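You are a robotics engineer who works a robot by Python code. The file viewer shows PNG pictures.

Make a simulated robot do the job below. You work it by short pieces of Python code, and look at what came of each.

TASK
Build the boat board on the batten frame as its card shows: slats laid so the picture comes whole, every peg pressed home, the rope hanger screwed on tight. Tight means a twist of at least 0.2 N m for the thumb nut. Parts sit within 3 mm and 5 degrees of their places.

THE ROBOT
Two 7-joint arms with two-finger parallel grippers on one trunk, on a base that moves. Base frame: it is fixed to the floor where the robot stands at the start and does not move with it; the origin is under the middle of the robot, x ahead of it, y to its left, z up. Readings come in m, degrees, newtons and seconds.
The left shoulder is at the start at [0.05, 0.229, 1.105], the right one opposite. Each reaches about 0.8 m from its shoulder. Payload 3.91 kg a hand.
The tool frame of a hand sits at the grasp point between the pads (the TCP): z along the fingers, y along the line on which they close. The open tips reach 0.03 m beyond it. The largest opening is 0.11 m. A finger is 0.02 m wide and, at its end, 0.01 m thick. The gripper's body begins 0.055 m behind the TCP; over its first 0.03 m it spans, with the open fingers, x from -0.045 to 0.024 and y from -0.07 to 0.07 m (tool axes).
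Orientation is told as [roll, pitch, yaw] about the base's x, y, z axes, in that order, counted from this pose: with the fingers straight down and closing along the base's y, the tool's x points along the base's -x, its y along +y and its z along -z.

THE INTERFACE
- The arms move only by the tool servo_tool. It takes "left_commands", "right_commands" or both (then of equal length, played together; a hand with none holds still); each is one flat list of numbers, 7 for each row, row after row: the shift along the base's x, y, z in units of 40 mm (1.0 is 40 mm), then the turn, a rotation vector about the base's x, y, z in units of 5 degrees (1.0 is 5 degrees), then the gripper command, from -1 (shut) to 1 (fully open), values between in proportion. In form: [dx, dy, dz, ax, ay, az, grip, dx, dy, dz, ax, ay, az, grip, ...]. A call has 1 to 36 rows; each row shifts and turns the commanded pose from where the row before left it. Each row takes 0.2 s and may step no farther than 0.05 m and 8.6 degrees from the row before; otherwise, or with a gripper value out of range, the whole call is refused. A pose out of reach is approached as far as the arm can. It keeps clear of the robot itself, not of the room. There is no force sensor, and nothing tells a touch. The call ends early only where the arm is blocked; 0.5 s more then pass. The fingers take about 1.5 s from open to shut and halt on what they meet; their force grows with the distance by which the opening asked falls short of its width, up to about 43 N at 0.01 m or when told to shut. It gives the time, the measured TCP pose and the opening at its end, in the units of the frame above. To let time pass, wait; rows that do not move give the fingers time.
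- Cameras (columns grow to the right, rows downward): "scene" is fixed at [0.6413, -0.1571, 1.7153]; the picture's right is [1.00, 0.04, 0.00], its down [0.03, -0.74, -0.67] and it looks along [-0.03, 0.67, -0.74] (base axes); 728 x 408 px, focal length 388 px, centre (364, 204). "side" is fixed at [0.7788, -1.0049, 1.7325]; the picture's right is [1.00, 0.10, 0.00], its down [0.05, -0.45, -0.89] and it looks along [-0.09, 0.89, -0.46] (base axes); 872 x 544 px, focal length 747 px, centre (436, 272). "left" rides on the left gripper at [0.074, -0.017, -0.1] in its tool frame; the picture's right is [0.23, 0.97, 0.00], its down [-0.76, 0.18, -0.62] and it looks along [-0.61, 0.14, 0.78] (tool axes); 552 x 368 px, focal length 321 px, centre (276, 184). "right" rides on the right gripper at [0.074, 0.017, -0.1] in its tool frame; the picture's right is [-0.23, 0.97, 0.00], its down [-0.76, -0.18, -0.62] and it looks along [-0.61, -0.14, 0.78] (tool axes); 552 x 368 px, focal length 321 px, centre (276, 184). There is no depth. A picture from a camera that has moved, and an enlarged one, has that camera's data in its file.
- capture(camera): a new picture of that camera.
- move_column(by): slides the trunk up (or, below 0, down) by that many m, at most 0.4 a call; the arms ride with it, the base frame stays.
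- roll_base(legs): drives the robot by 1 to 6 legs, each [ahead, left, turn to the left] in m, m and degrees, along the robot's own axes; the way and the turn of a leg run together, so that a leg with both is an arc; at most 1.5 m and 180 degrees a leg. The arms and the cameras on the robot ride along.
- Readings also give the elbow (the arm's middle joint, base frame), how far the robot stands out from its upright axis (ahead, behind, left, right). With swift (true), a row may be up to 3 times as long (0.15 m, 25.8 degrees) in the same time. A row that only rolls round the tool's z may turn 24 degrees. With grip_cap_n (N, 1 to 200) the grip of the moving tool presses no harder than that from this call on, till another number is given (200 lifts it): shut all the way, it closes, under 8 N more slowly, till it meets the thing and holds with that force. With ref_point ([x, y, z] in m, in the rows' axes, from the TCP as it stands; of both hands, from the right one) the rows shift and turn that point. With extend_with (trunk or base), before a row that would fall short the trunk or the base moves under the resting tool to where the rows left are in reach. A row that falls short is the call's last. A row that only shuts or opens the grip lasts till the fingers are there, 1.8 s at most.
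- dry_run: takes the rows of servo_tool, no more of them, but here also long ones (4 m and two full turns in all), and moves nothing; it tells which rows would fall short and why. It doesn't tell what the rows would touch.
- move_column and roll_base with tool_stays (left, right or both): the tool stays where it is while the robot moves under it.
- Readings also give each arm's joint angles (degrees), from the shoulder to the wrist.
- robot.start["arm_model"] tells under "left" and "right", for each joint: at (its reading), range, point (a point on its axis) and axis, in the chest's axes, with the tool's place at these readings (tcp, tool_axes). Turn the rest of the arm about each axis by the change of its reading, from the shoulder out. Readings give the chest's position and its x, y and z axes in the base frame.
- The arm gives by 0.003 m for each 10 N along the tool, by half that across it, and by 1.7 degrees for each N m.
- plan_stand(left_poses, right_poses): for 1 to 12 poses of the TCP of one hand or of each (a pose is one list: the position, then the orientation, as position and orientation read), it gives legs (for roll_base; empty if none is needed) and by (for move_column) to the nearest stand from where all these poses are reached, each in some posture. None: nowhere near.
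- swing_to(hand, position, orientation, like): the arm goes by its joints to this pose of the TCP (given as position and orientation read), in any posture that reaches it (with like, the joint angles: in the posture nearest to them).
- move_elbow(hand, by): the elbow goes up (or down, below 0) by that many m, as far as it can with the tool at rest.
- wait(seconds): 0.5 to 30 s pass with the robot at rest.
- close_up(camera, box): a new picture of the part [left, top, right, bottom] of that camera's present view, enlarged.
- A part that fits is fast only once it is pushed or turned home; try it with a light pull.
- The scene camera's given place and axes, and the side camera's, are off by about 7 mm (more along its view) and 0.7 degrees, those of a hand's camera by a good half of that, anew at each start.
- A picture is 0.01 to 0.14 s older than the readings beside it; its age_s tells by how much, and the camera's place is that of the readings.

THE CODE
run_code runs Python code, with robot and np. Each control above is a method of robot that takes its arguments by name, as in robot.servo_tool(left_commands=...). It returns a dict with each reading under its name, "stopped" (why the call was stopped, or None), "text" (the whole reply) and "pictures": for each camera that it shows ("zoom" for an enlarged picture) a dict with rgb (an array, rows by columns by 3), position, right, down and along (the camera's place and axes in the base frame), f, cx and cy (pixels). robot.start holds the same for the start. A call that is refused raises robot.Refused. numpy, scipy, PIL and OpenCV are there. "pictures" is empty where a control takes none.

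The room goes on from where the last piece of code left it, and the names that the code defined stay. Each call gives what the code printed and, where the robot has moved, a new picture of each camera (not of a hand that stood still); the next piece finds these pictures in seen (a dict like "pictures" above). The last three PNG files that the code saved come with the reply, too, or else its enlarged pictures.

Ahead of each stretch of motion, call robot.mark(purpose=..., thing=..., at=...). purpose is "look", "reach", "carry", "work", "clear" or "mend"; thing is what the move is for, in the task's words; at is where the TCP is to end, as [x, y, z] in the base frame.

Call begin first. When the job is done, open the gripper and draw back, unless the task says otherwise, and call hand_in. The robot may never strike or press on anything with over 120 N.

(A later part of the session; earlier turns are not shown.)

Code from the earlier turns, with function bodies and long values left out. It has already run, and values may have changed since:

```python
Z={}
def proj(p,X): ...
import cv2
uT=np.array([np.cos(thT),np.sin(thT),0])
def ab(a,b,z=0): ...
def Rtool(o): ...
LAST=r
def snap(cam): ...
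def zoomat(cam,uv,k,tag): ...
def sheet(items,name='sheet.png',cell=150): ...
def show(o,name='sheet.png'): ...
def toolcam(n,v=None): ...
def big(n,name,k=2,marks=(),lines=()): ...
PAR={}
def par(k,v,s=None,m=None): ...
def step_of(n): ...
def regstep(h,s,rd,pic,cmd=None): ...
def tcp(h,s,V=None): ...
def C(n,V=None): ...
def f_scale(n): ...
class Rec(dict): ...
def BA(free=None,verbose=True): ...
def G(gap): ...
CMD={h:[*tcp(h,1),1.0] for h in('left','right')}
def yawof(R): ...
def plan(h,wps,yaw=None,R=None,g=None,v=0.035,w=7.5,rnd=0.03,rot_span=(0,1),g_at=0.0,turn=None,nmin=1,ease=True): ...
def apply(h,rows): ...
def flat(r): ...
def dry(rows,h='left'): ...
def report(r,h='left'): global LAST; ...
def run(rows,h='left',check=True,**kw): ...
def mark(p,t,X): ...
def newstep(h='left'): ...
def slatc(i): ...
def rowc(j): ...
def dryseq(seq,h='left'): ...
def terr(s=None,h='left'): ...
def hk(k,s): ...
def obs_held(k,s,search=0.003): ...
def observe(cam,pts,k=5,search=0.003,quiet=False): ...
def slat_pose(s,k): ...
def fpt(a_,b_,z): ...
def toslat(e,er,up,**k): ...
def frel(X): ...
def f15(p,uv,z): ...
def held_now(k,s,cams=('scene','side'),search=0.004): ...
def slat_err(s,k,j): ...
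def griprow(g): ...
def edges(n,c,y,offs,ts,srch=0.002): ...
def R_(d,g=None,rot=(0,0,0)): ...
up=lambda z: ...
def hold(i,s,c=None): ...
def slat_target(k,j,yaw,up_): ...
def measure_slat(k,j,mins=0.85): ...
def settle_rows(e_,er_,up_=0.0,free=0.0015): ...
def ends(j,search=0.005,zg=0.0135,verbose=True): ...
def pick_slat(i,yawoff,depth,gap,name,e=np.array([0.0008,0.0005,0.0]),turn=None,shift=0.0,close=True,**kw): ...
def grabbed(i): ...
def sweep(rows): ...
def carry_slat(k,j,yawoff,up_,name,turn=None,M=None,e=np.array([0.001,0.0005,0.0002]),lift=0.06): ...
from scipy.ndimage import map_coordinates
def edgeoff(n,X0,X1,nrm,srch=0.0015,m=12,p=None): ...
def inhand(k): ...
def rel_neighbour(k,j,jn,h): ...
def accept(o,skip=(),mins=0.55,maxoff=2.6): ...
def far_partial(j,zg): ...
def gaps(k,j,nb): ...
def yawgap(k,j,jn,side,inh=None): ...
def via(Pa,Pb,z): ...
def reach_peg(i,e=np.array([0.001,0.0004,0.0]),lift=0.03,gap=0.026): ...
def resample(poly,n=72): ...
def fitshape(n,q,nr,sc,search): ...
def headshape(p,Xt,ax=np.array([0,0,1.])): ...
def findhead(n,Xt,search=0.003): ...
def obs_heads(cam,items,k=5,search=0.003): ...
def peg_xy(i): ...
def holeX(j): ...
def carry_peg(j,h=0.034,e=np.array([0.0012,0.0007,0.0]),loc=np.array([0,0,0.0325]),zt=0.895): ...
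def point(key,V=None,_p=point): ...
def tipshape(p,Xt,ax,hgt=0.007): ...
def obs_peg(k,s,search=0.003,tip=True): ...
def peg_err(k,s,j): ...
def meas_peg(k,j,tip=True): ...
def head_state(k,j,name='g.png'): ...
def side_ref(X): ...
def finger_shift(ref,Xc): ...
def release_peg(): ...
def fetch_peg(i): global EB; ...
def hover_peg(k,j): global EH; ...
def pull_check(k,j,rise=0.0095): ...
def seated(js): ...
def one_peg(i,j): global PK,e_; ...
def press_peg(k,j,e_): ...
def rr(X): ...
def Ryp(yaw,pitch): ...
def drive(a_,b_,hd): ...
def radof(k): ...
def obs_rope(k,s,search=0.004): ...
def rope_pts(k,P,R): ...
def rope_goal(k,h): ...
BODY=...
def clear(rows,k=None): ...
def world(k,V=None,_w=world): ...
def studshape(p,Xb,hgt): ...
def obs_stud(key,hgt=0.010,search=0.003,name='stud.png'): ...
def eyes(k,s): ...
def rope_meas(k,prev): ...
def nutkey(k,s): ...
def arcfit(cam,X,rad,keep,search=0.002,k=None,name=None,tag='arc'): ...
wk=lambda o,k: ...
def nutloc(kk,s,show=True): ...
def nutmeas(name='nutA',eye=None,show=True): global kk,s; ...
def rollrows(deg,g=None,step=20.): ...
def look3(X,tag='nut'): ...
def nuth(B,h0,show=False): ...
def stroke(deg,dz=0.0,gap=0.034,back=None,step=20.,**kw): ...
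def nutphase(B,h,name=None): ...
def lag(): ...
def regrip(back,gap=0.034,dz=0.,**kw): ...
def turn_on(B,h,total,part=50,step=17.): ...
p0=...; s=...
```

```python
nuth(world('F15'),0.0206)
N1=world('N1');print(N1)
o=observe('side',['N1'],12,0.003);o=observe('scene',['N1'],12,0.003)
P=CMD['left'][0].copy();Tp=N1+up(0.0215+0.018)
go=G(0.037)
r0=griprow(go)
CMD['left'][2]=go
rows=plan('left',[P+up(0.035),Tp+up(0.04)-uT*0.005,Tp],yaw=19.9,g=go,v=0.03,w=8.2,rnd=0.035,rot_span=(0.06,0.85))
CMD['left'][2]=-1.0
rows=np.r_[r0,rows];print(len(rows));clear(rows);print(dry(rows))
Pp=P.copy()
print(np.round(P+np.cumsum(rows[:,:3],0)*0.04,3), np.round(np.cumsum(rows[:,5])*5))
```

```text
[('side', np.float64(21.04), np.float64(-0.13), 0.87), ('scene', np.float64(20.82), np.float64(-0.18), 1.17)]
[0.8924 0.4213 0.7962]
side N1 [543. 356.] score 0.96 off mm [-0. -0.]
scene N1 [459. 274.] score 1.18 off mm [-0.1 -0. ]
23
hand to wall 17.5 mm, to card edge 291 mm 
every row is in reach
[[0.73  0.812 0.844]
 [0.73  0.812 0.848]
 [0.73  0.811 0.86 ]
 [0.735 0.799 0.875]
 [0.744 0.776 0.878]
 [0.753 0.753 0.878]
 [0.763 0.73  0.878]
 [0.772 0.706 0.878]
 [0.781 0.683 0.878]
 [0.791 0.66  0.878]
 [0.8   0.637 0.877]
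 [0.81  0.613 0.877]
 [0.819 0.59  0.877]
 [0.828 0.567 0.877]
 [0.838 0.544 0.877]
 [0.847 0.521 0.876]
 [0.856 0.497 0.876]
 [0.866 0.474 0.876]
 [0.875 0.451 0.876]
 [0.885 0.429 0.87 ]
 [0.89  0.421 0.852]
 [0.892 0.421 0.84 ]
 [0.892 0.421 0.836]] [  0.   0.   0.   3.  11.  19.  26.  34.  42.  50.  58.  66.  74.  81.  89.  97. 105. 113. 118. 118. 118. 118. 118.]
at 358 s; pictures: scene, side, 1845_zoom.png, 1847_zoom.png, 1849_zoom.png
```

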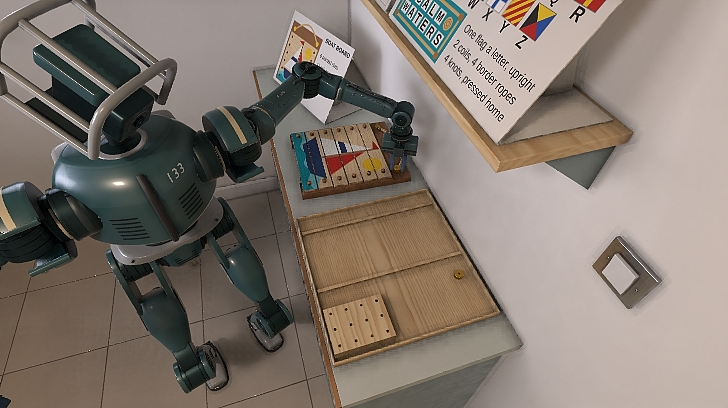

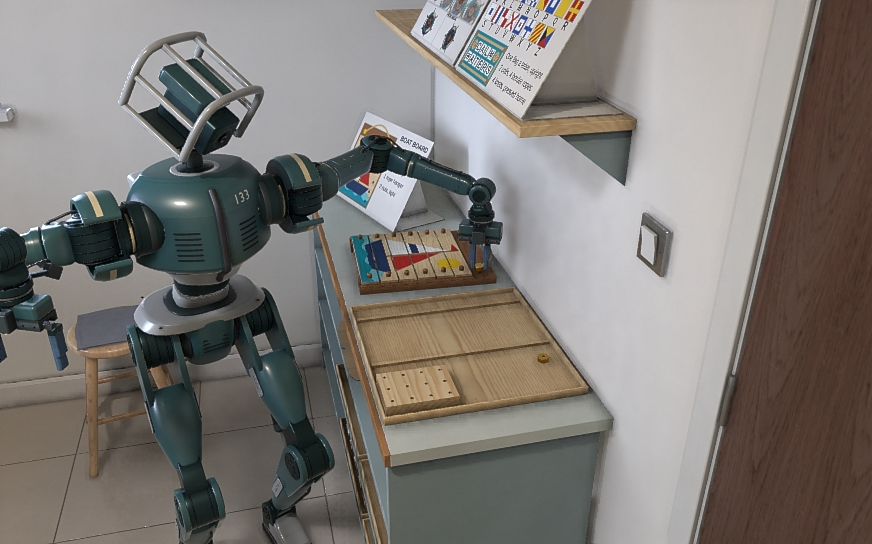

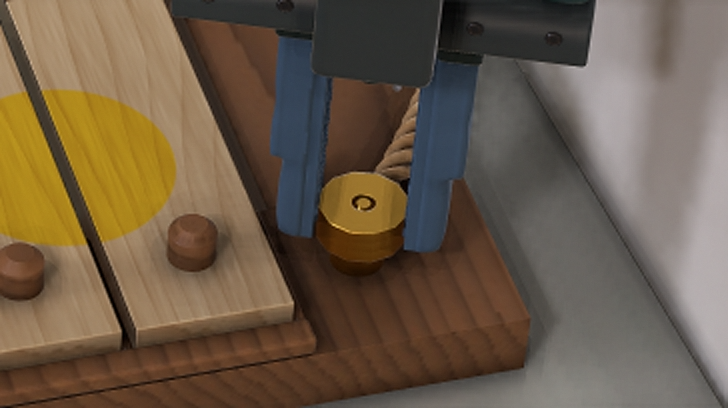

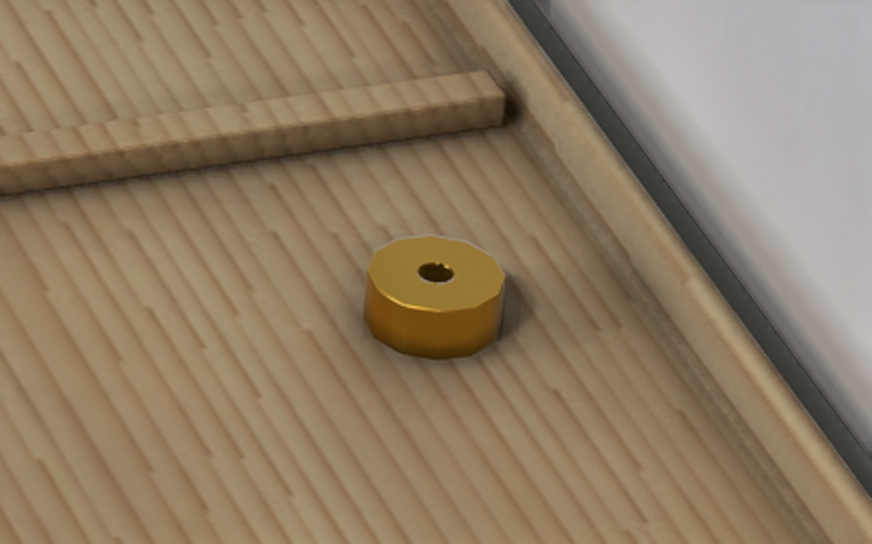

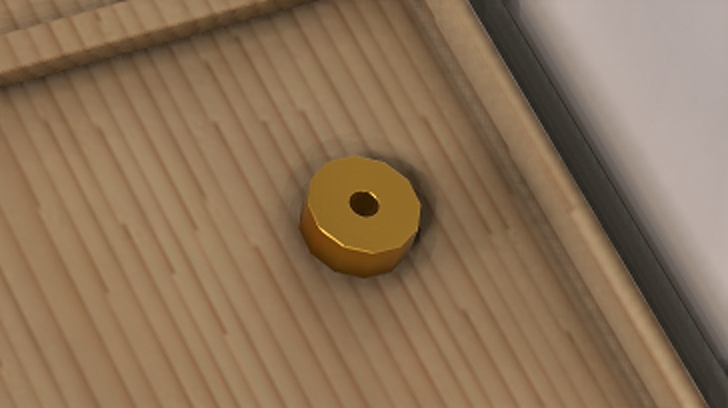

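```python
mark('clear','thumb nut',CMD['left'][0])
run(rows[:1])
s=newstep();print(lag(),terr(s)[1].round(2),nutphase(world('F15'),0.021,'ph.png'))
nuth(world('F15'),0.021)
```

```text
t 359.0 stopped None pos [0.7288, 0.8135, 0.8446] err mm [-0.7  1.7  0.8] ori [-0.2, 0.2, -98.2] cmd [  0.   0. -98.] gap 0.0371 q [87.6, 120.2, -102.9, 84.0, 92.6, -75.3, -85.0] chest z 1.1085
-0.2 [ 0.22  0.18 -0.21] (np.float64(11.0), np.float64(19.2), 0.41)
[('side', np.float64(20.98), np.float64(-0.21), 0.84), ('scene', np.float64(20.76), np.float64(-0.14), 1.14)]
at 360 s; pictures: scene, left, side, ph.png
```

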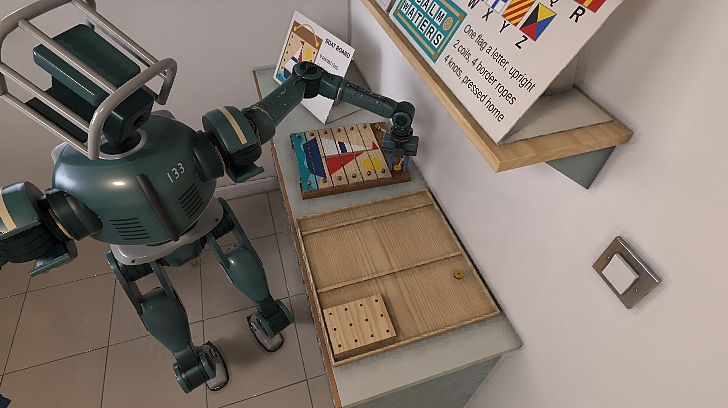

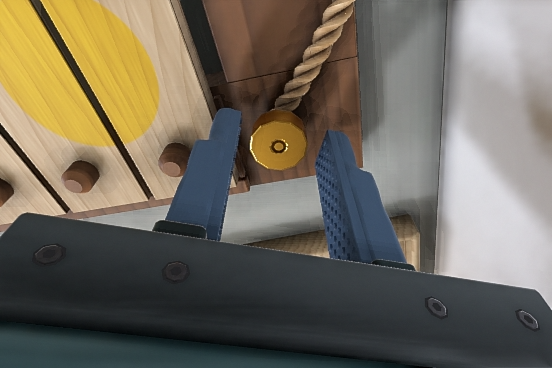

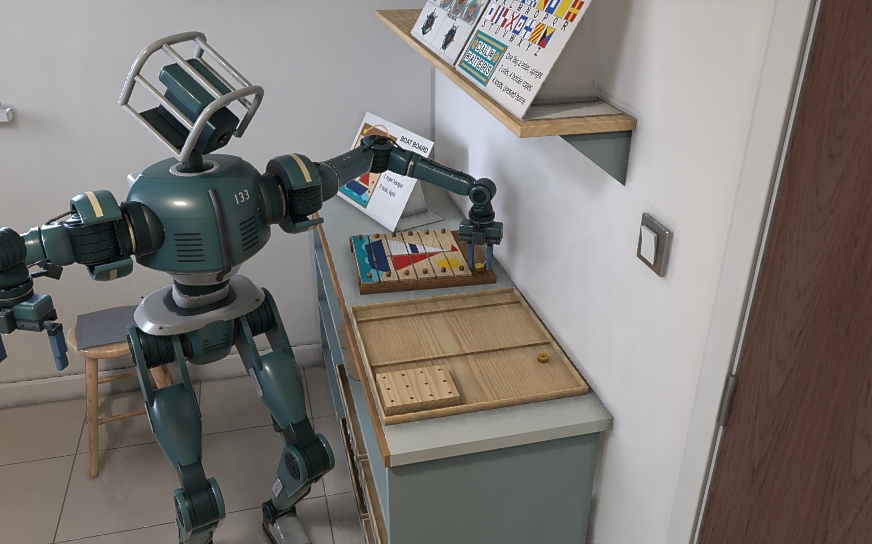

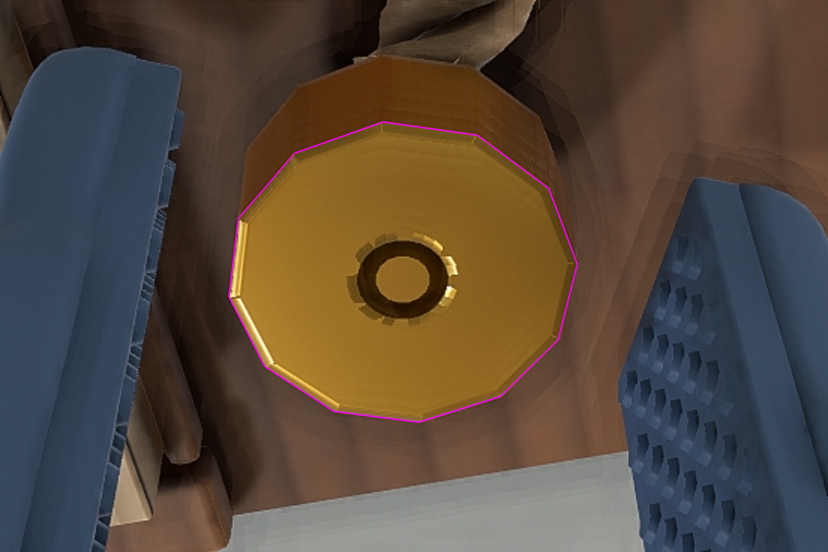

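```python
mark('reach','thumb nut',Tp)
run(rows[1:])
s=newstep();o=observe('left',['N1'],4,0.004);accept(o,maxoff=4)
BA(free=[f'tp_left{s}'],verbose=0);Pt,Rt=tcp('left',s);print(terr(s),'nut in tool',(Rt.T@(N1-Pt)*1000).round(2))
print(nutphase(N1,0.0,'ph.png'))
```

```text
t 364.5 stopped None pos [0.8928, 0.4225, 0.8354] err mm [ 0.4  1.2 -0.3] ori [-0.1, 0.3, 20.0] cmd [ 0.   0.  19.9] gap 0.0371 q [81.6, 50.0, -92.5, 31.0, 95.1, -80.9, 50.4] chest z 1.1043
left N1 [281. 127.] score 1.16 off mm [-0. -0.]
worst [(0.0, 'l134_N1')]
(array([ 0.0018,  0.0005, -0.0008]), array([-0.1066,  0.2321,  0.0246])) nut in tool [ 1.74  0.15 38.67]
(np.float64(2.5), np.float64(12.5), 1.15)
at 364 s; pictures: scene, left, side, ph.png
```

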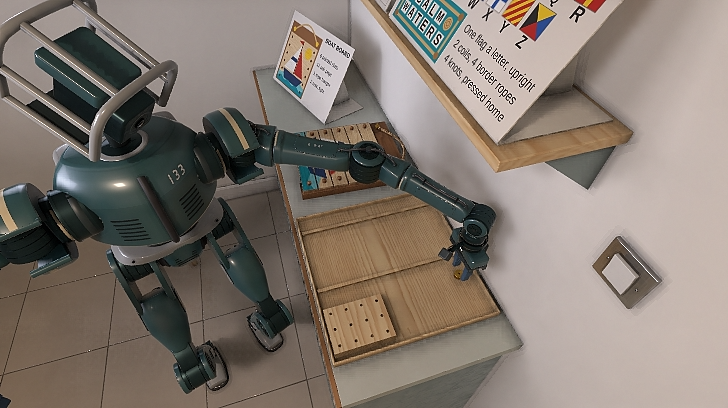

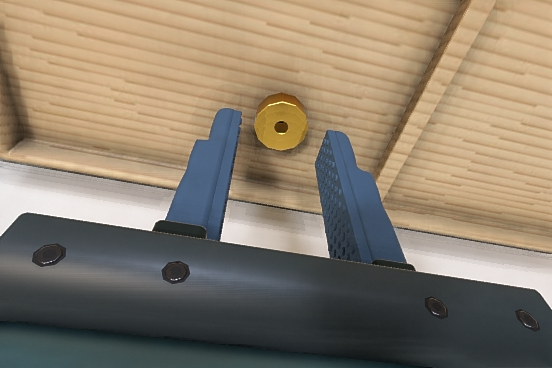

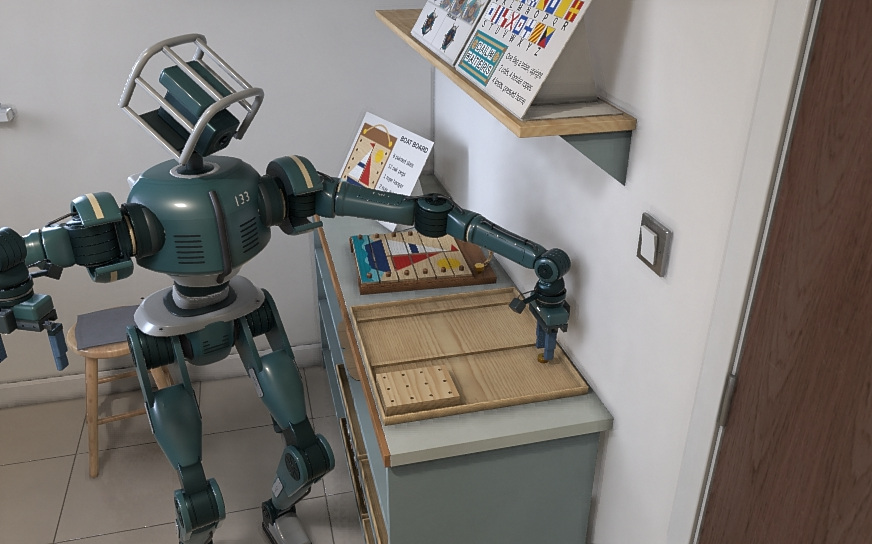

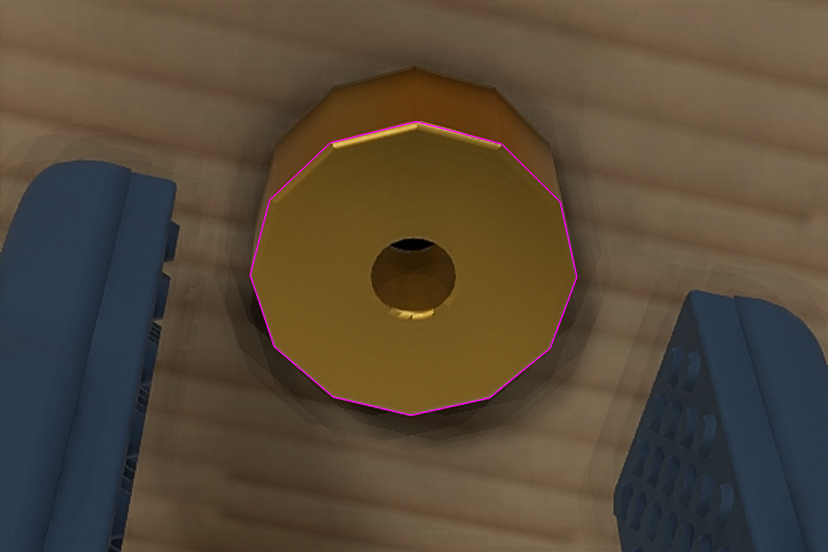

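```python
d=N1+up(0.0217)-Pt;d[:2]*=0.9
Tg=CMD['left'][0]+d
rows=plan('left',[CMD['left'][0]+d*[1,1,0.5],Tg],v=0.006,rnd=0.003,nmin=4)
mark('reach','thumb nut',Tg)
run(np.r_[rows,griprow(-1)],grip_cap_n=20)
s=newstep();Pt,Rt=tcp('left',s);print(terr(s),(Rt.T@(N1-Pt)*1000).round(2))
par('nutB',[0,0,0.0215,0,0,0],[0.002,0.001,0.0015,0.01,0.01,0.01])
kk=nutkey('nutB',s);o=observe('left',[kk],4,0.003)
look3(N1)
```

```text
t 366.9 stopped None pos [0.8909, 0.4222, 0.8189] err mm [0.1 1.4 0.2] ori [0.0, 0.3, 19.9] cmd [ 0.   0.  19.9] gap 0.0248 q [79.4, 49.4, -91.9, 30.5, 95.3, -79.2, 50.3] chest z 1.1043
(array([0.0011, 0.0003, 0.0002]), array([-0.0884,  0.2833, -0.0135])) [-0.73 -0.06 22.78]
left nutB+ [281. 150.] score 1.06 off mm [-0.2  0.3]
at 367 s; pictures: scene, left, side, look.png
```

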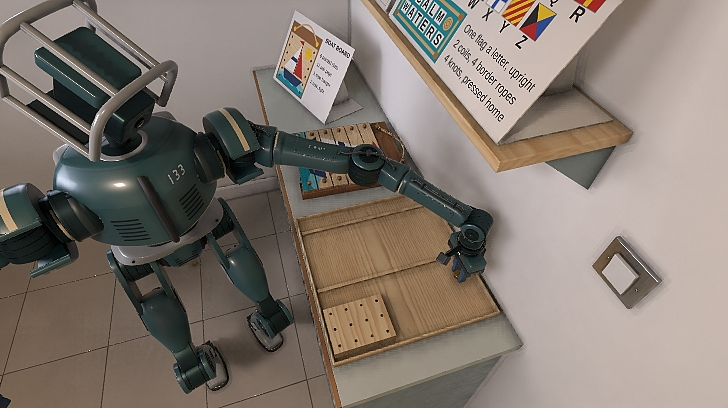

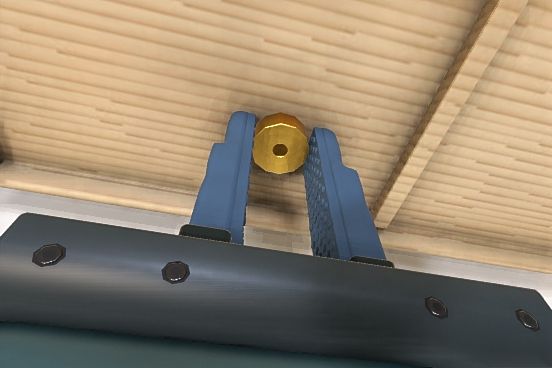

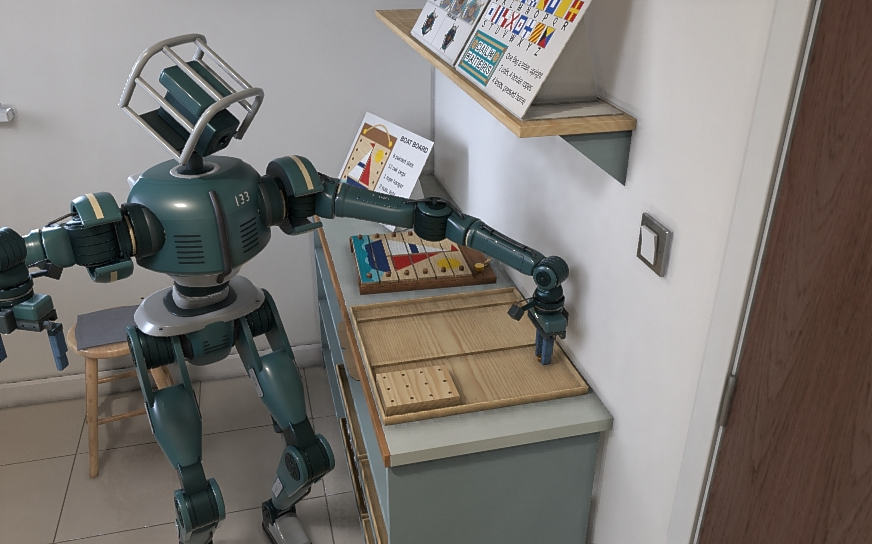

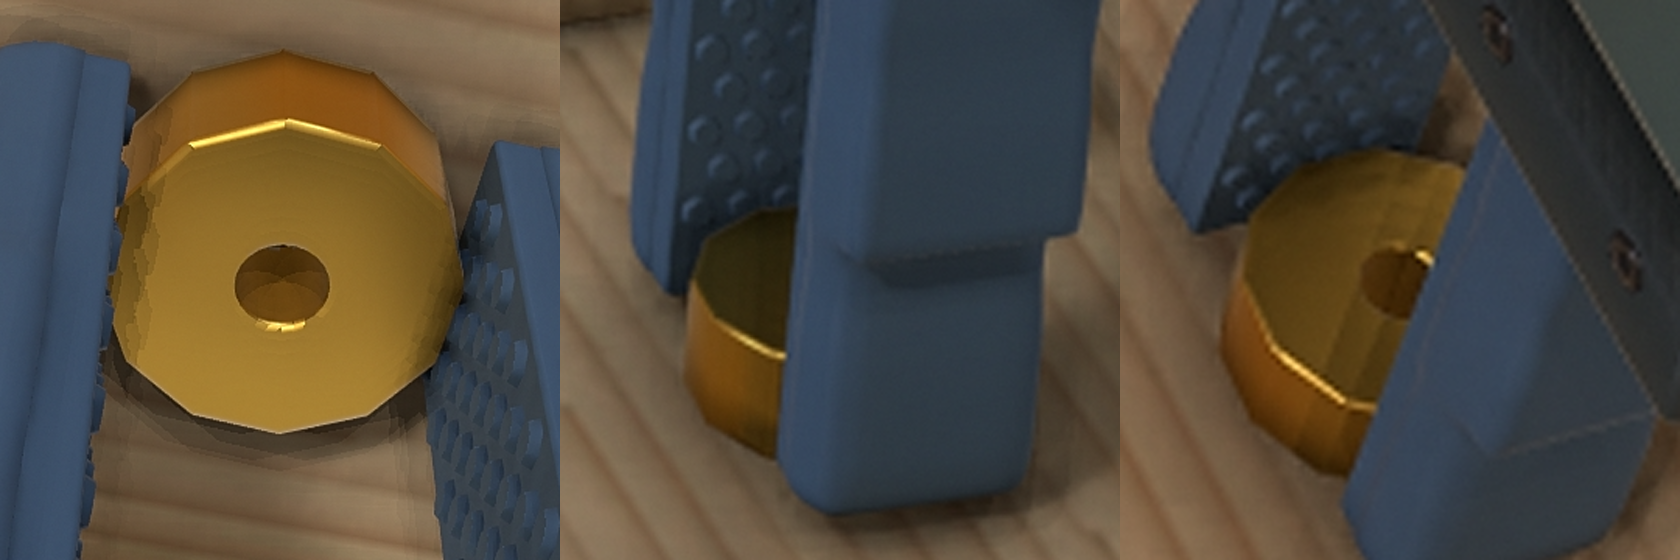

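```python
par('nutB',[-0.0005,0,0.0222,0,0,0],[0.002,0.001,0.0006,0.01,0.01,0.01]);accept(o);BA(free=['nutB'],verbose=1)
SF=world('F12');YF=125.;Rf=Rtool([0,0,YF])
Tf=SF+up(0.0145)-Rf@PAR['nutB'][:3]-np.array([0.0005,0.0008,-0.0004])
P=CMD['left'][0].copy()
mid=ab(0.945,0.33,0.895)
rows=plan('left',[P+up(0.045)-uT*0.004,mid,Tf+up(0.03),Tf],yaw=YF,v=0.036,w=8.2,rnd=0.04,rot_span=(0.15,0.9))
print(len(rows),Tf);clear(rows);print(dry(rows))
sw=np.array([R_((0,0,0),-1,(0,0,-21))]*10)
clear(np.r_[rows,sw]);print(dry(np.r_[[np.r_[rows[:,:3].sum(0),0,0,rows[:,5].sum(),-1]],sw]))
print(np.round(P+np.cumsum(rows[:,:3],0)*0.04,3))
```

```text
worst [(0.0, 'l135_nutB+')]
nutB [-0.8 -0.  22.2  0.   0.  -0. ] +- [ 0.4  0.1  0.6 10.  10.  10. ]
24 [0.6589 1.0513 0.8572]
hand to wall 11.1 mm, to card edge 106 mm 
every row is in reach
hand to wall 10.5 mm, to card edge 52 mm 
every row is in reach
[[0.89  0.421 0.824]
 [0.888 0.421 0.842]
 [0.879 0.436 0.863]
 [0.863 0.466 0.871]
 [0.847 0.497 0.875]
 [0.831 0.527 0.88 ]
 [0.815 0.558 0.884]
 [0.799 0.588 0.889]
 [0.784 0.619 0.892]
 [0.771 0.652 0.894]
 [0.761 0.685 0.894]
 [0.752 0.719 0.893]
 [0.743 0.752 0.893]
 [0.733 0.786 0.892]
 [0.724 0.819 0.892]
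 [0.715 0.853 0.891]
 [0.705 0.886 0.89 ]
 [0.696 0.919 0.89 ]
 [0.686 0.953 0.889]
 [0.677 0.986 0.888]
 [0.668 1.02  0.888]
 [0.66  1.046 0.879]
 [0.659 1.051 0.863]
 [0.659 1.051 0.857]]
at 367 s; pictures: scene, side
```

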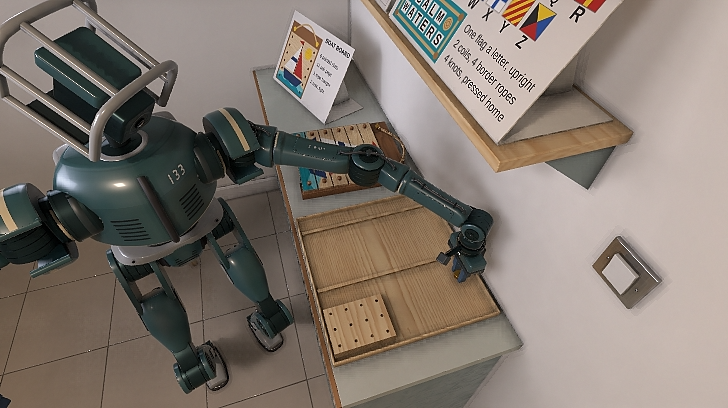

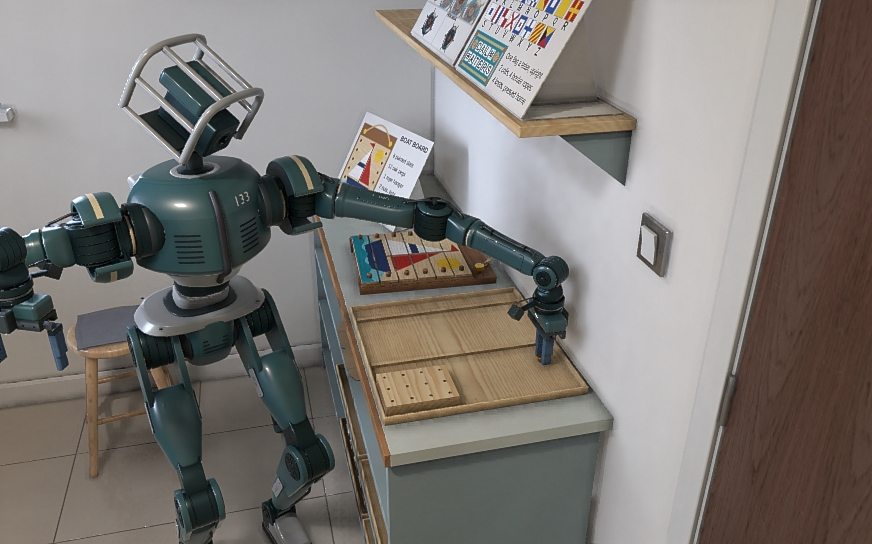

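```python
for y in list(range(115,150,5))+list(range(-80,-112,-5)):
    B=Tf+BODY@Rtool([0,0,y]).T;w=1.05-B@uT;i=w.argmin();print(y,round(w.min()*1e3,1),(BODY[i]*1e3).round())
```

```text
115 13.7 [ 25. -57. -55.]
120 12.2 [ 25. -57. -55.]
125 11.1 [ 25. -57. -55.]
130 6.4 [100. -34. -90.]
135 -0.6 [100. -34. -90.]
140 -6.9 [100. -34. -90.]
145 -12.7 [100. -34. -90.]
-80 12.2 [ 25.  57. -55.]
-85 11.1 [ 25.  57. -55.]
-90 10.5 [ 25.  57. -55.]
-95 10.4 [ 25.  57. -55.]
-100 10.8 [ 25.  57. -55.]
-105 11.6 [ 25.  57. -55.]
-110 8.5 [100.   0. -90.]
at 367 s; pictures: none, as the robot has not moved
```

```python
mark('carry','thumb nut',Tf)
run(rows)
s=newstep();kk=nutkey('nutB',s);BF=world('F14');print(terr(s),(point(kk)-BF)*1000,LAST['left_elbow'])
look3(BF+up(0.025))
```

```text
t 372.2 stopped None pos [0.6596, 1.0522, 0.8574] err mm [0.7 0.9 0.2] ori [-0.2, -0.1, 124.6] cmd [  0.   0. 125.] gap 0.0248 q [96.2, 123.5, -104.1, 38.4, 94.8, -81.6, 89.5] chest z 1.1115
(array([0.0017, 0.001 , 0.0002]), array([ 0.2212, -0.0454, -0.3776])) [ 1.1809  0.2992 36.1598] [0.4267, 0.865, 1.0884]
at 372 s; pictures: scene, left, side, look.png
```

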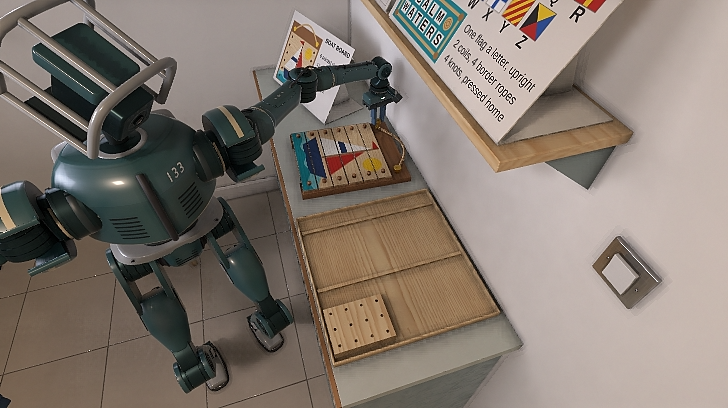

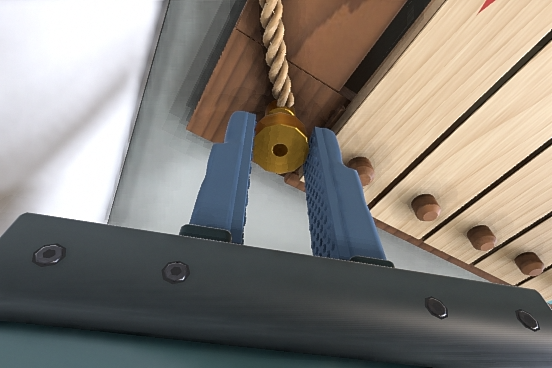

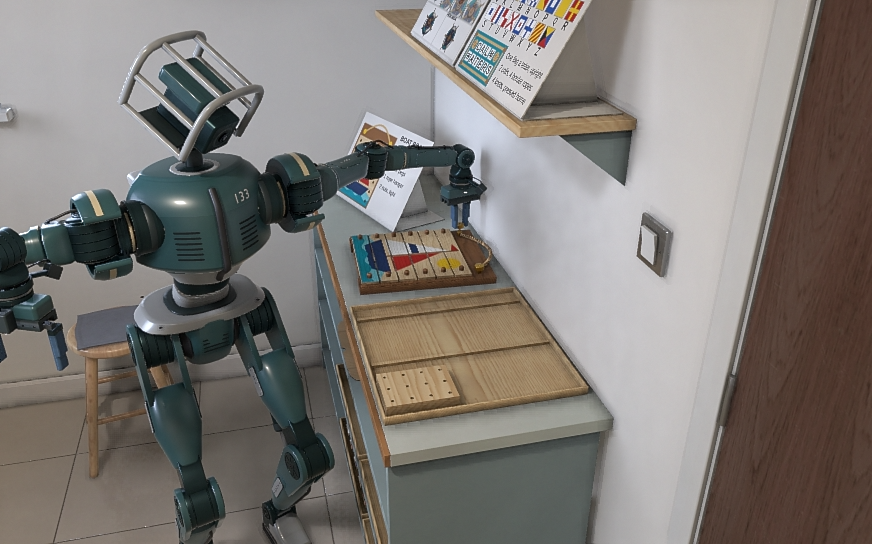

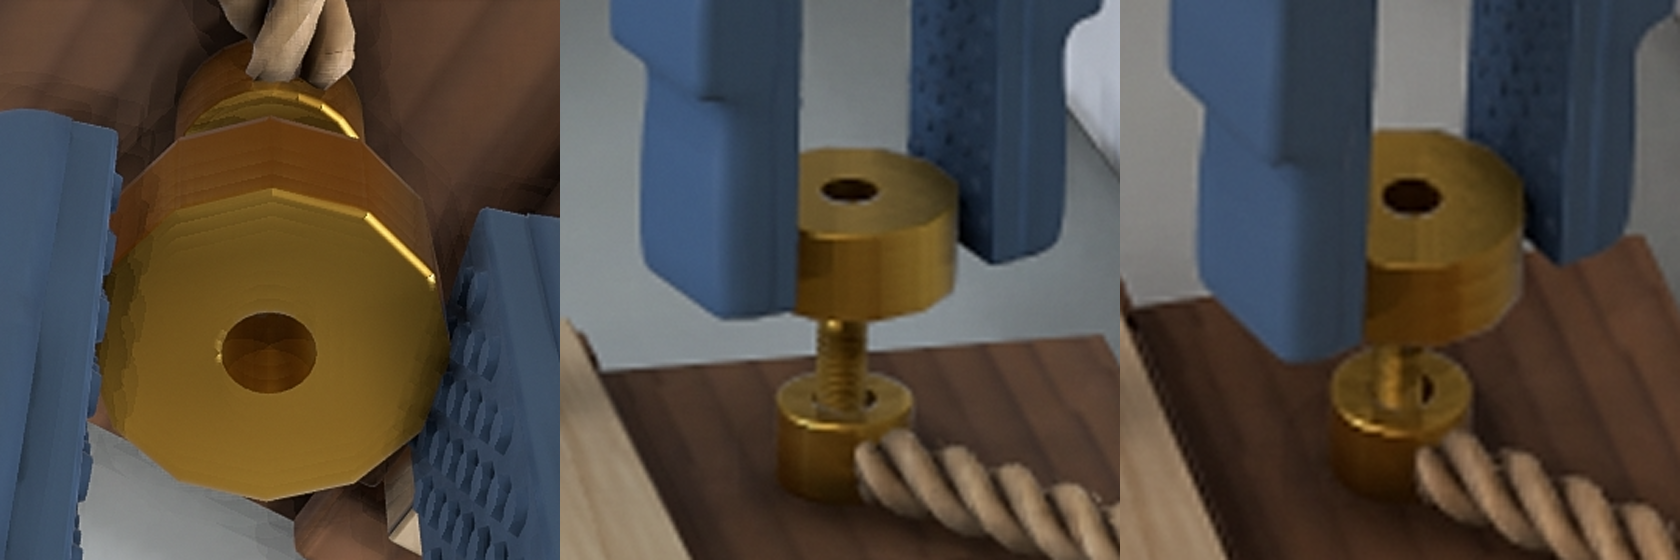

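```python
o1=observe('side',[kk],12,0.003);o2=observe('scene',[kk],12,0.003);o3=observe('left',[kk],4,0.002)
oh=obs_heads('left',[(f'HD{j}',world(f'HD{j}')) for j in range(12)]);print([(x[1],round(x[3],2),np.round(x[4],2)) for x in oh])
accept(o1);accept(o2);accept(o3);accept(oh,mins=0.7)
BA(free=[f'tp_left{s}','nutB'],verbose=1);print(terr(s),(point(kk)-BF)*1000)
# the stud's own place in the fixed pictures
for cam in('side','scene'):
    n=zoomat(cam,proj(C(snap(cam)),BF+up(0.015)),12,'st');p=C(n);sc=p['f']/((BF-p['position'])@p['along'])
    im=cv2.GaussianBlur(np.asarray(Z[n]['rgb']).astype(np.float32),(0,0),0.8)
    X=BF+up(0.0175 if cam=='side' else 0.0165);uv=proj(p,X);us=np.arange(-5,5.01,0.25)
    prof=np.stack([map_coordinates(im[...,k],[np.full_like(us,uv[1]-.5),uv[0]-.5+us*sc/1000],order=1) for k in range(3)],1);print(cam,np.round(prof[:,2]).astype(int).tolist())
```

```text
side nutB+ [460. 224.] score 0.98 off mm [-0.5 -0.3]
scene nutB+ [378. 120.] score 1.22 off mm [-0.5 -0.1]
left nutB+ [280. 150.] score 1.24 off mm [0.1 0. ]
[('HD2', 0.99, array([-0.28, -0.08])), ('HD3', 0.77, array([-0.28, -0.11])), ('HD4', 0.77, array([-0.35, -0.18])), ('HD5', 0.51, array([-0.44, -0.25]))]
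worst [(0.5, 'sd136_nutB+'), (0.4, 'l135_nutB+'), (0.3, 'l136_HD3'), (0.2, 'l136_nutB+')]
nutB [-0.6 -0.  21.8  0.   0.  -0. ] +- [ 0.2  0.1  0.3 10.  10.  10. ]
(array([0.001 , 0.0009, 0.0001]), array([ 0.2275, -0.0712, -0.3564])) [ 0.7181  0.0361 36.5248]
side [145, 145, 145, 145, 145, 146, 145, 141, 129, 99, 60, 31, 19, 18, 17, 16, 15, 14, 12, 10, 7, 6, 4, 3, 2, 2, 2, 5, 10, 13, 20, 41, 76, 110, 132, 142, 146, 146, 147, 148, 149]
scene [60, 56, 52, 45, 38, 31, 25, 21, 18, 16, 15, 14, 13, 12, 12, 12, 12, 12, 11, 11, 11, 10, 10, 10, 10, 11, 11, 12, 13, 13, 14, 15, 15, 15, 15, 16, 16, 15, 15, 15, 16]
at 372 s; pictures: 1905_zoom.png, 1907_zoom.png, 1909_zoom.png
```

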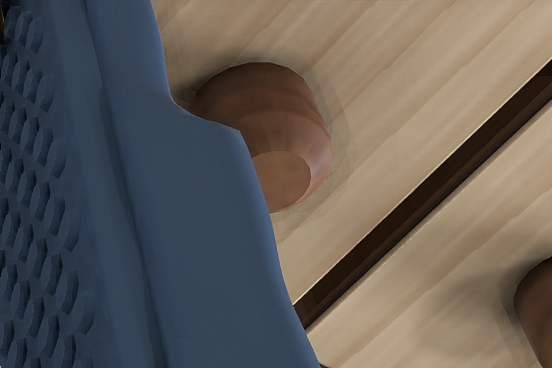

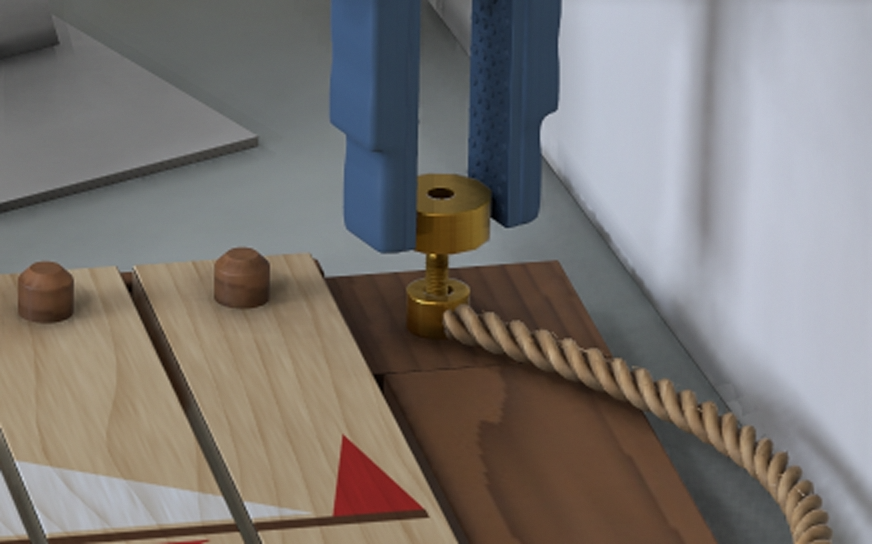

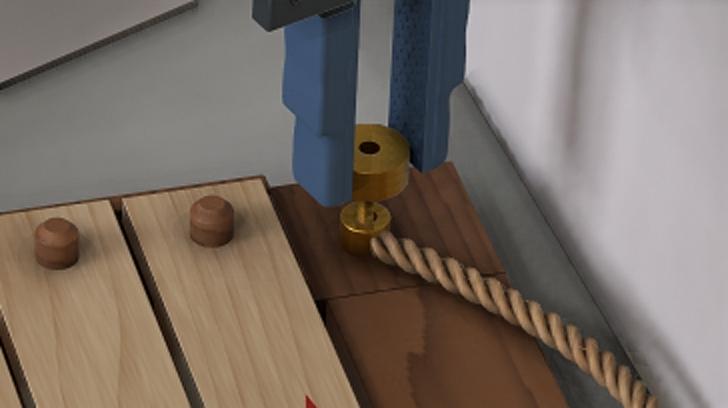

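```python
mark('carry','thumb nut',CMD['left'][0]+[-0.0004,0,-0.0132])
run(np.array([R_([-0.0004,0,-0.002]),R_(up(-0.003)),R_(up(-0.0025))]))
s=newstep();kk=nutkey('nutB',s);h=nuth(BF,0.029)
hh=(h[0][1]+h[1][1])/2
if hh<30.3:
    run(np.array([R_(up(-0.0057/3))]*3))
    s=newstep();kk=nutkey('nutB',s);h=nuth(BF,0.025)
print(terr(s));look3(BF+up(0.02))
```

```text
t 373.1 stopped None pos [0.6587, 1.0525, 0.8484] err mm [ 0.2  1.2 -1.3] ori [-0.1, -0.1, 124.6] cmd [  0.   0. 125.] gap 0.0248 q [97.6, 123.3, -105.5, 37.8, 94.6, -80.9, 89.2] chest z 1.1115
[('side', np.float64(28.52), np.float64(0.55), 1.0), ('scene', np.float64(28.71), np.float64(0.56), 1.23)]
t 374.8 stopped None pos [0.6582, 1.0519, 0.8467] err mm [-0.3  0.6  2.7] ori [-0.2, -0.1, 124.7] cmd [  0.   0. 125.] gap 0.0248 q [98.5, 123.0, -106.3, 37.0, 94.4, -80.7, 88.9] chest z 1.1116
[('side', np.float64(25.18), np.float64(0.28), 0.99), ('scene', np.float64(25.16), np.float64(0.24), 1.2)]
(array([0.0011, 0.0014, 0.0024]), array([ 0.203 , -0.0649, -0.323 ]))
at 375 s; pictures: scene, left, side, look.png
```

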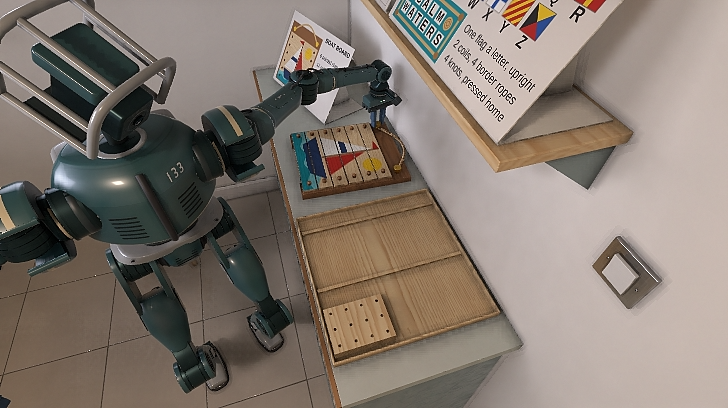

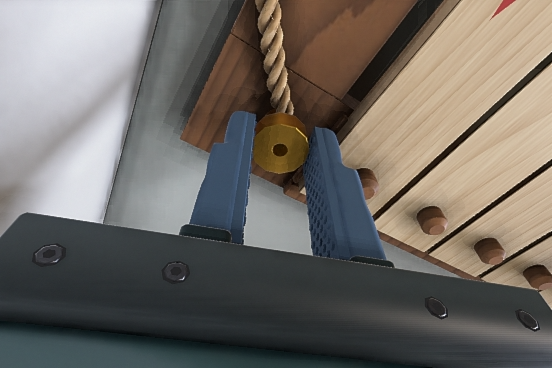

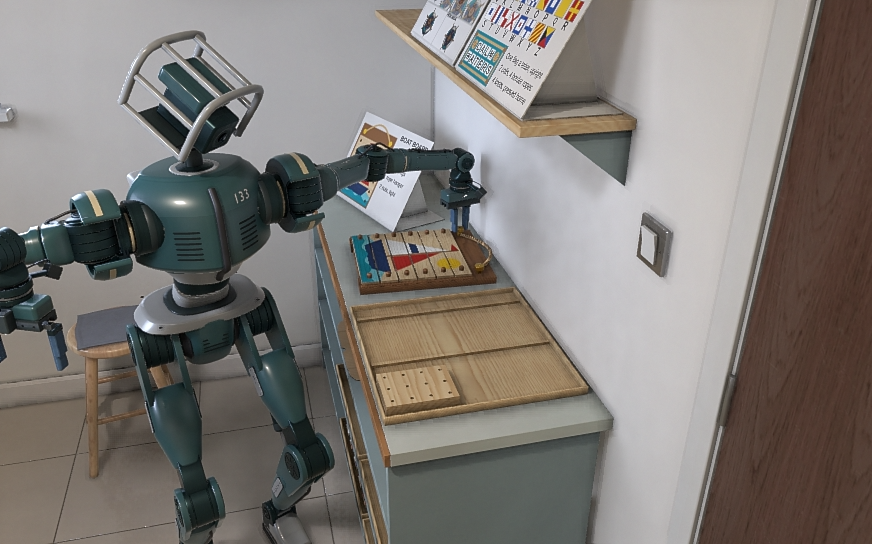

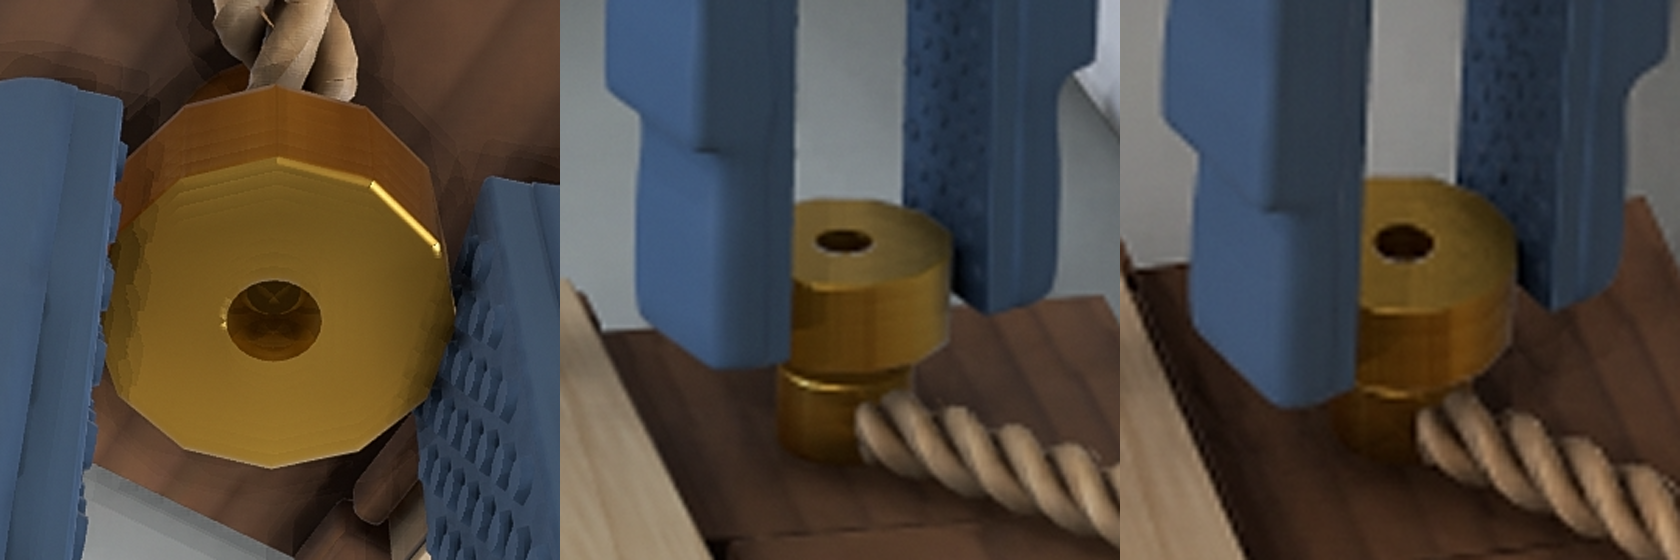

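```python
rows=rollrows(-225,-1,20.5);clear(rows)
mark('work','thumb nut',CMD['left'][0])
run(rows)
s=newstep();kk=nutkey('nutB',s);print(terr(s));nuth(BF,0.0245)
o3=observe('left',[kk],4,0.002);look3(BF+up(0.02))
```

```text
hand to wall 10.8 mm, to card edge 52 mm 
t 377.4 stopped None pos [0.6592, 1.0535, 0.847] err mm [0.7 2.2 3. ] ori [0.0, 0.1, -99.9] cmd [   0.    0. -100.] gap 0.0248 q [100.1, 123.2, -104.4, 36.7, 91.3, -82.1, -135.9] chest z 1.1084
(array([0.0013, 0.0026, 0.0021]), array([0.1186, 0.0411, 0.0563]))
[('side', np.float64(24.57), np.float64(0.34), 0.85), ('scene', np.float64(24.43), np.float64(0.19), 1.09)]
left nutB+ [280. 150.] score 1.60 off mm [-0.  -0.1]
at 377 s; pictures: scene, left, side, look.png
```

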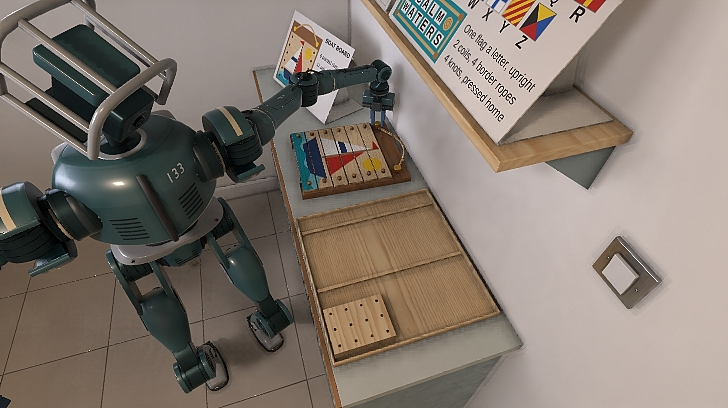

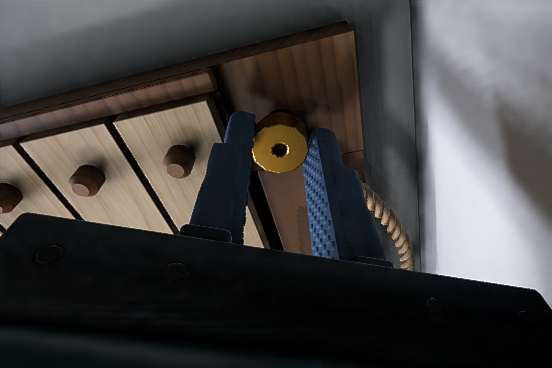

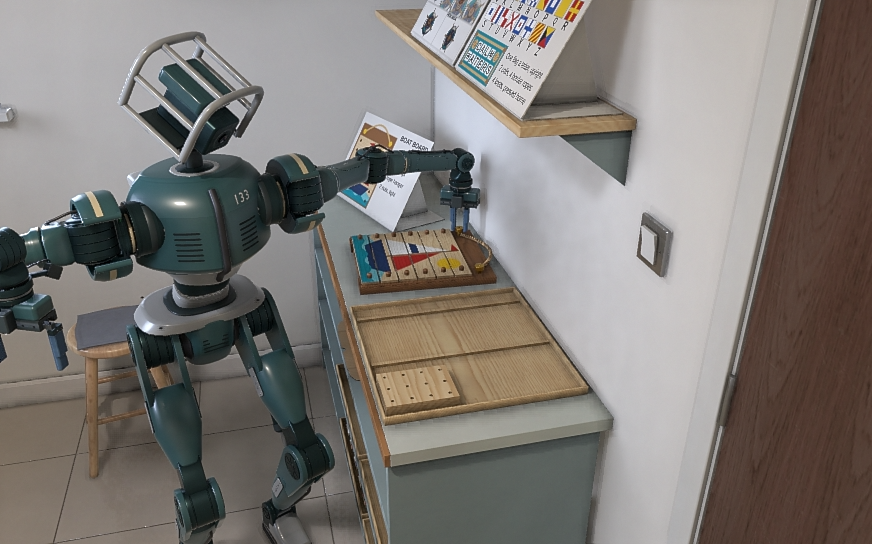

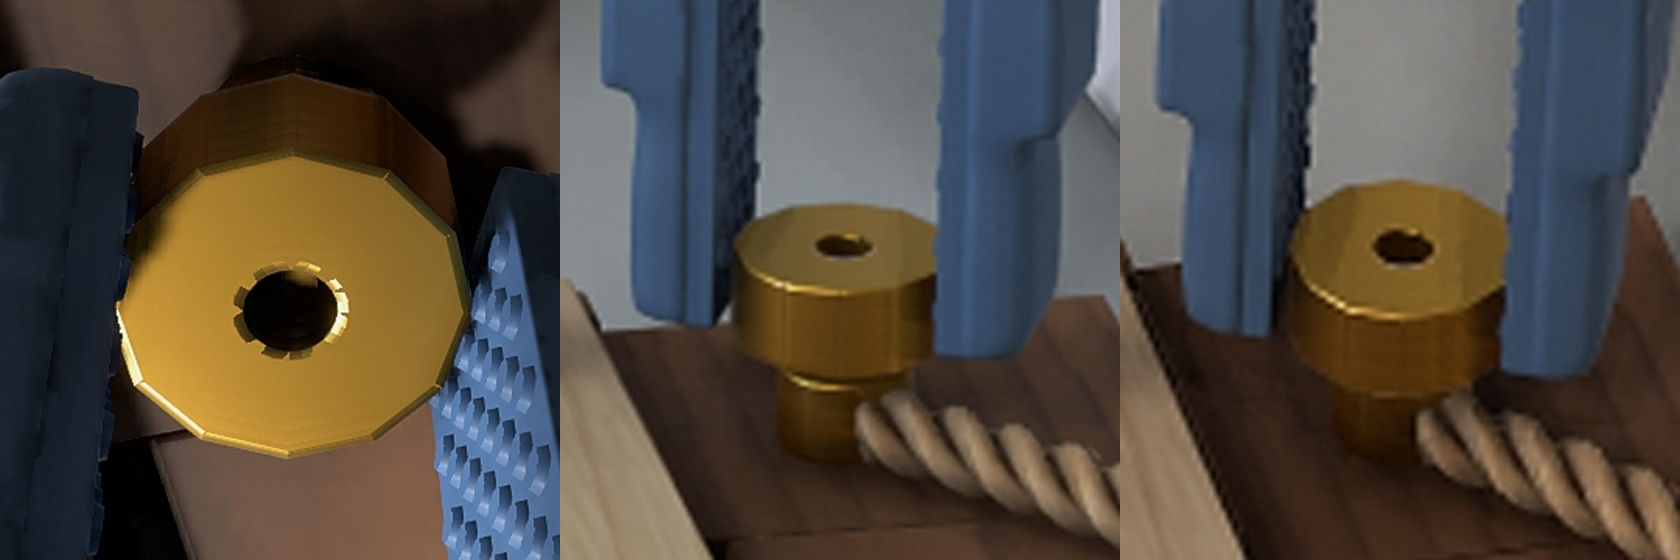

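```python
def stroke2(deg,d=None,gap=0.034,**kw):
    go=G(gap);rows=[griprow(go)[0]]
    if d is not None: rows.append(R_(d,go))
    rows+=list(rollrows(deg,go,24.))+[griprow(-1)[0]]+list(rollrows(-deg,-1,24.))
    mark('work','thumb nut',CMD['left'][0]+(0 if d is None else np.array(d)));return run(np.array(rows),**kw)
hp=24.5
for i in range(5):
    r=stroke2(225,[-0.0003,0.0007,0.0002] if i==0 else None)
    s=newstep();h=nuth(BF,(hp-0.62)/1000);hh=(h[0][1]+h[1][1])/2;print('   ',terr(s),lag(),round(hp-hh,2))
    if r['stopped'] or hp-hh<0.35 or abs(lag())>0.6: break
    hp=hh
look3(BF+up(0.02))
```

```text
t 383.6 stopped None pos [0.6578, 1.0538, 0.8445] err mm [-0.4  1.8  0.3] ori [-0.1, -0.1, -100.0] cmd [   0.    0. -100.] gap 0.0248 q [100.5, 123.1, -104.5, 36.4, 91.2, -82.2, -136.4] chest z 1.1081
[('side', np.float64(24.0), np.float64(0.34), 0.86), ('scene', np.float64(23.96), np.float64(0.31), 1.06)]
    (array([ 0.0002,  0.0019, -0.0002]), array([-0.1212,  0.1205, -0.1088])) -0.0 0.52
t 389.7 stopped None pos [0.6573, 1.0535, 0.8435] err mm [-0.9  1.5 -0.7] ori [-0.1, 0.0, -100.4] cmd [   0.    0. -100.] gap 0.0248 q [100.5, 123.5, -103.9, 37.4, 90.5, -82.3, -136.0] chest z 1.1067
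[('side', np.float64(23.37), np.float64(0.39), 0.84), ('scene', np.float64(23.29), np.float64(0.19), 1.03)]
    (array([ 0.0007,  0.0005, -0.0004]), array([ 0.0097,  0.1103, -0.3853])) -0.4 0.65
t 395.5 stopped None pos [0.6575, 1.054, 0.8437] err mm [-0.7  2.  -0.5] ori [-0.4, -0.2, -99.9] cmd [   0.    0. -100.] gap 0.0248 q [100.0, 122.9, -104.3, 36.3, 91.4, -82.5, -136.1] chest z 1.106
[('side', np.float64(22.66), np.float64(0.19), 0.78), ('scene', np.float64(22.48), np.float64(0.2), 0.94)]
    (array([ 0.0009,  0.0017, -0.0005]), array([-0.1253,  0.3742,  0.1122])) 0.1 0.76
t 401.6 stopped None pos [0.6574, 1.0538, 0.8433] err mm [-0.8  1.8 -0.9] ori [-0.1, -0.4, -100.2] cmd [   0.    0. -100.] gap 0.0248 q [101.4, 123.0, -104.2, 35.8, 90.4, -82.6, -136.8] chest z 1.1083
[('side', np.float64(22.18), np.float64(0.28), 0.7), ('scene', np.float64(21.8), np.float64(0.19), 0.98)]
    (array([ 0.0004,  0.0008, -0.0004]), array([-0.4227,  0.1533, -0.2073])) -0.2 0.58
t 407.5 stopped None pos [0.6574, 1.0537, 0.8431] err mm [-0.8  1.7 -1.1] ori [-0.2, -0.2, -100.3] cmd [   0.    0. -100.] gap 0.0248 q [100.7, 123.0, -105.1, 36.3, 91.5, -81.9, -136.4] chest z 1.1091
[('side', np.float64(21.33), np.float64(0.19), 0.75), ('scene', np.float64(21.29), np.float64(0.26), 1.01)]
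    (array([ 0.    ,  0.001 , -0.0007]), array([-0.1493,  0.1791, -0.2874])) -0.3 0.68
at 407 s; pictures: scene, side, look.png
```

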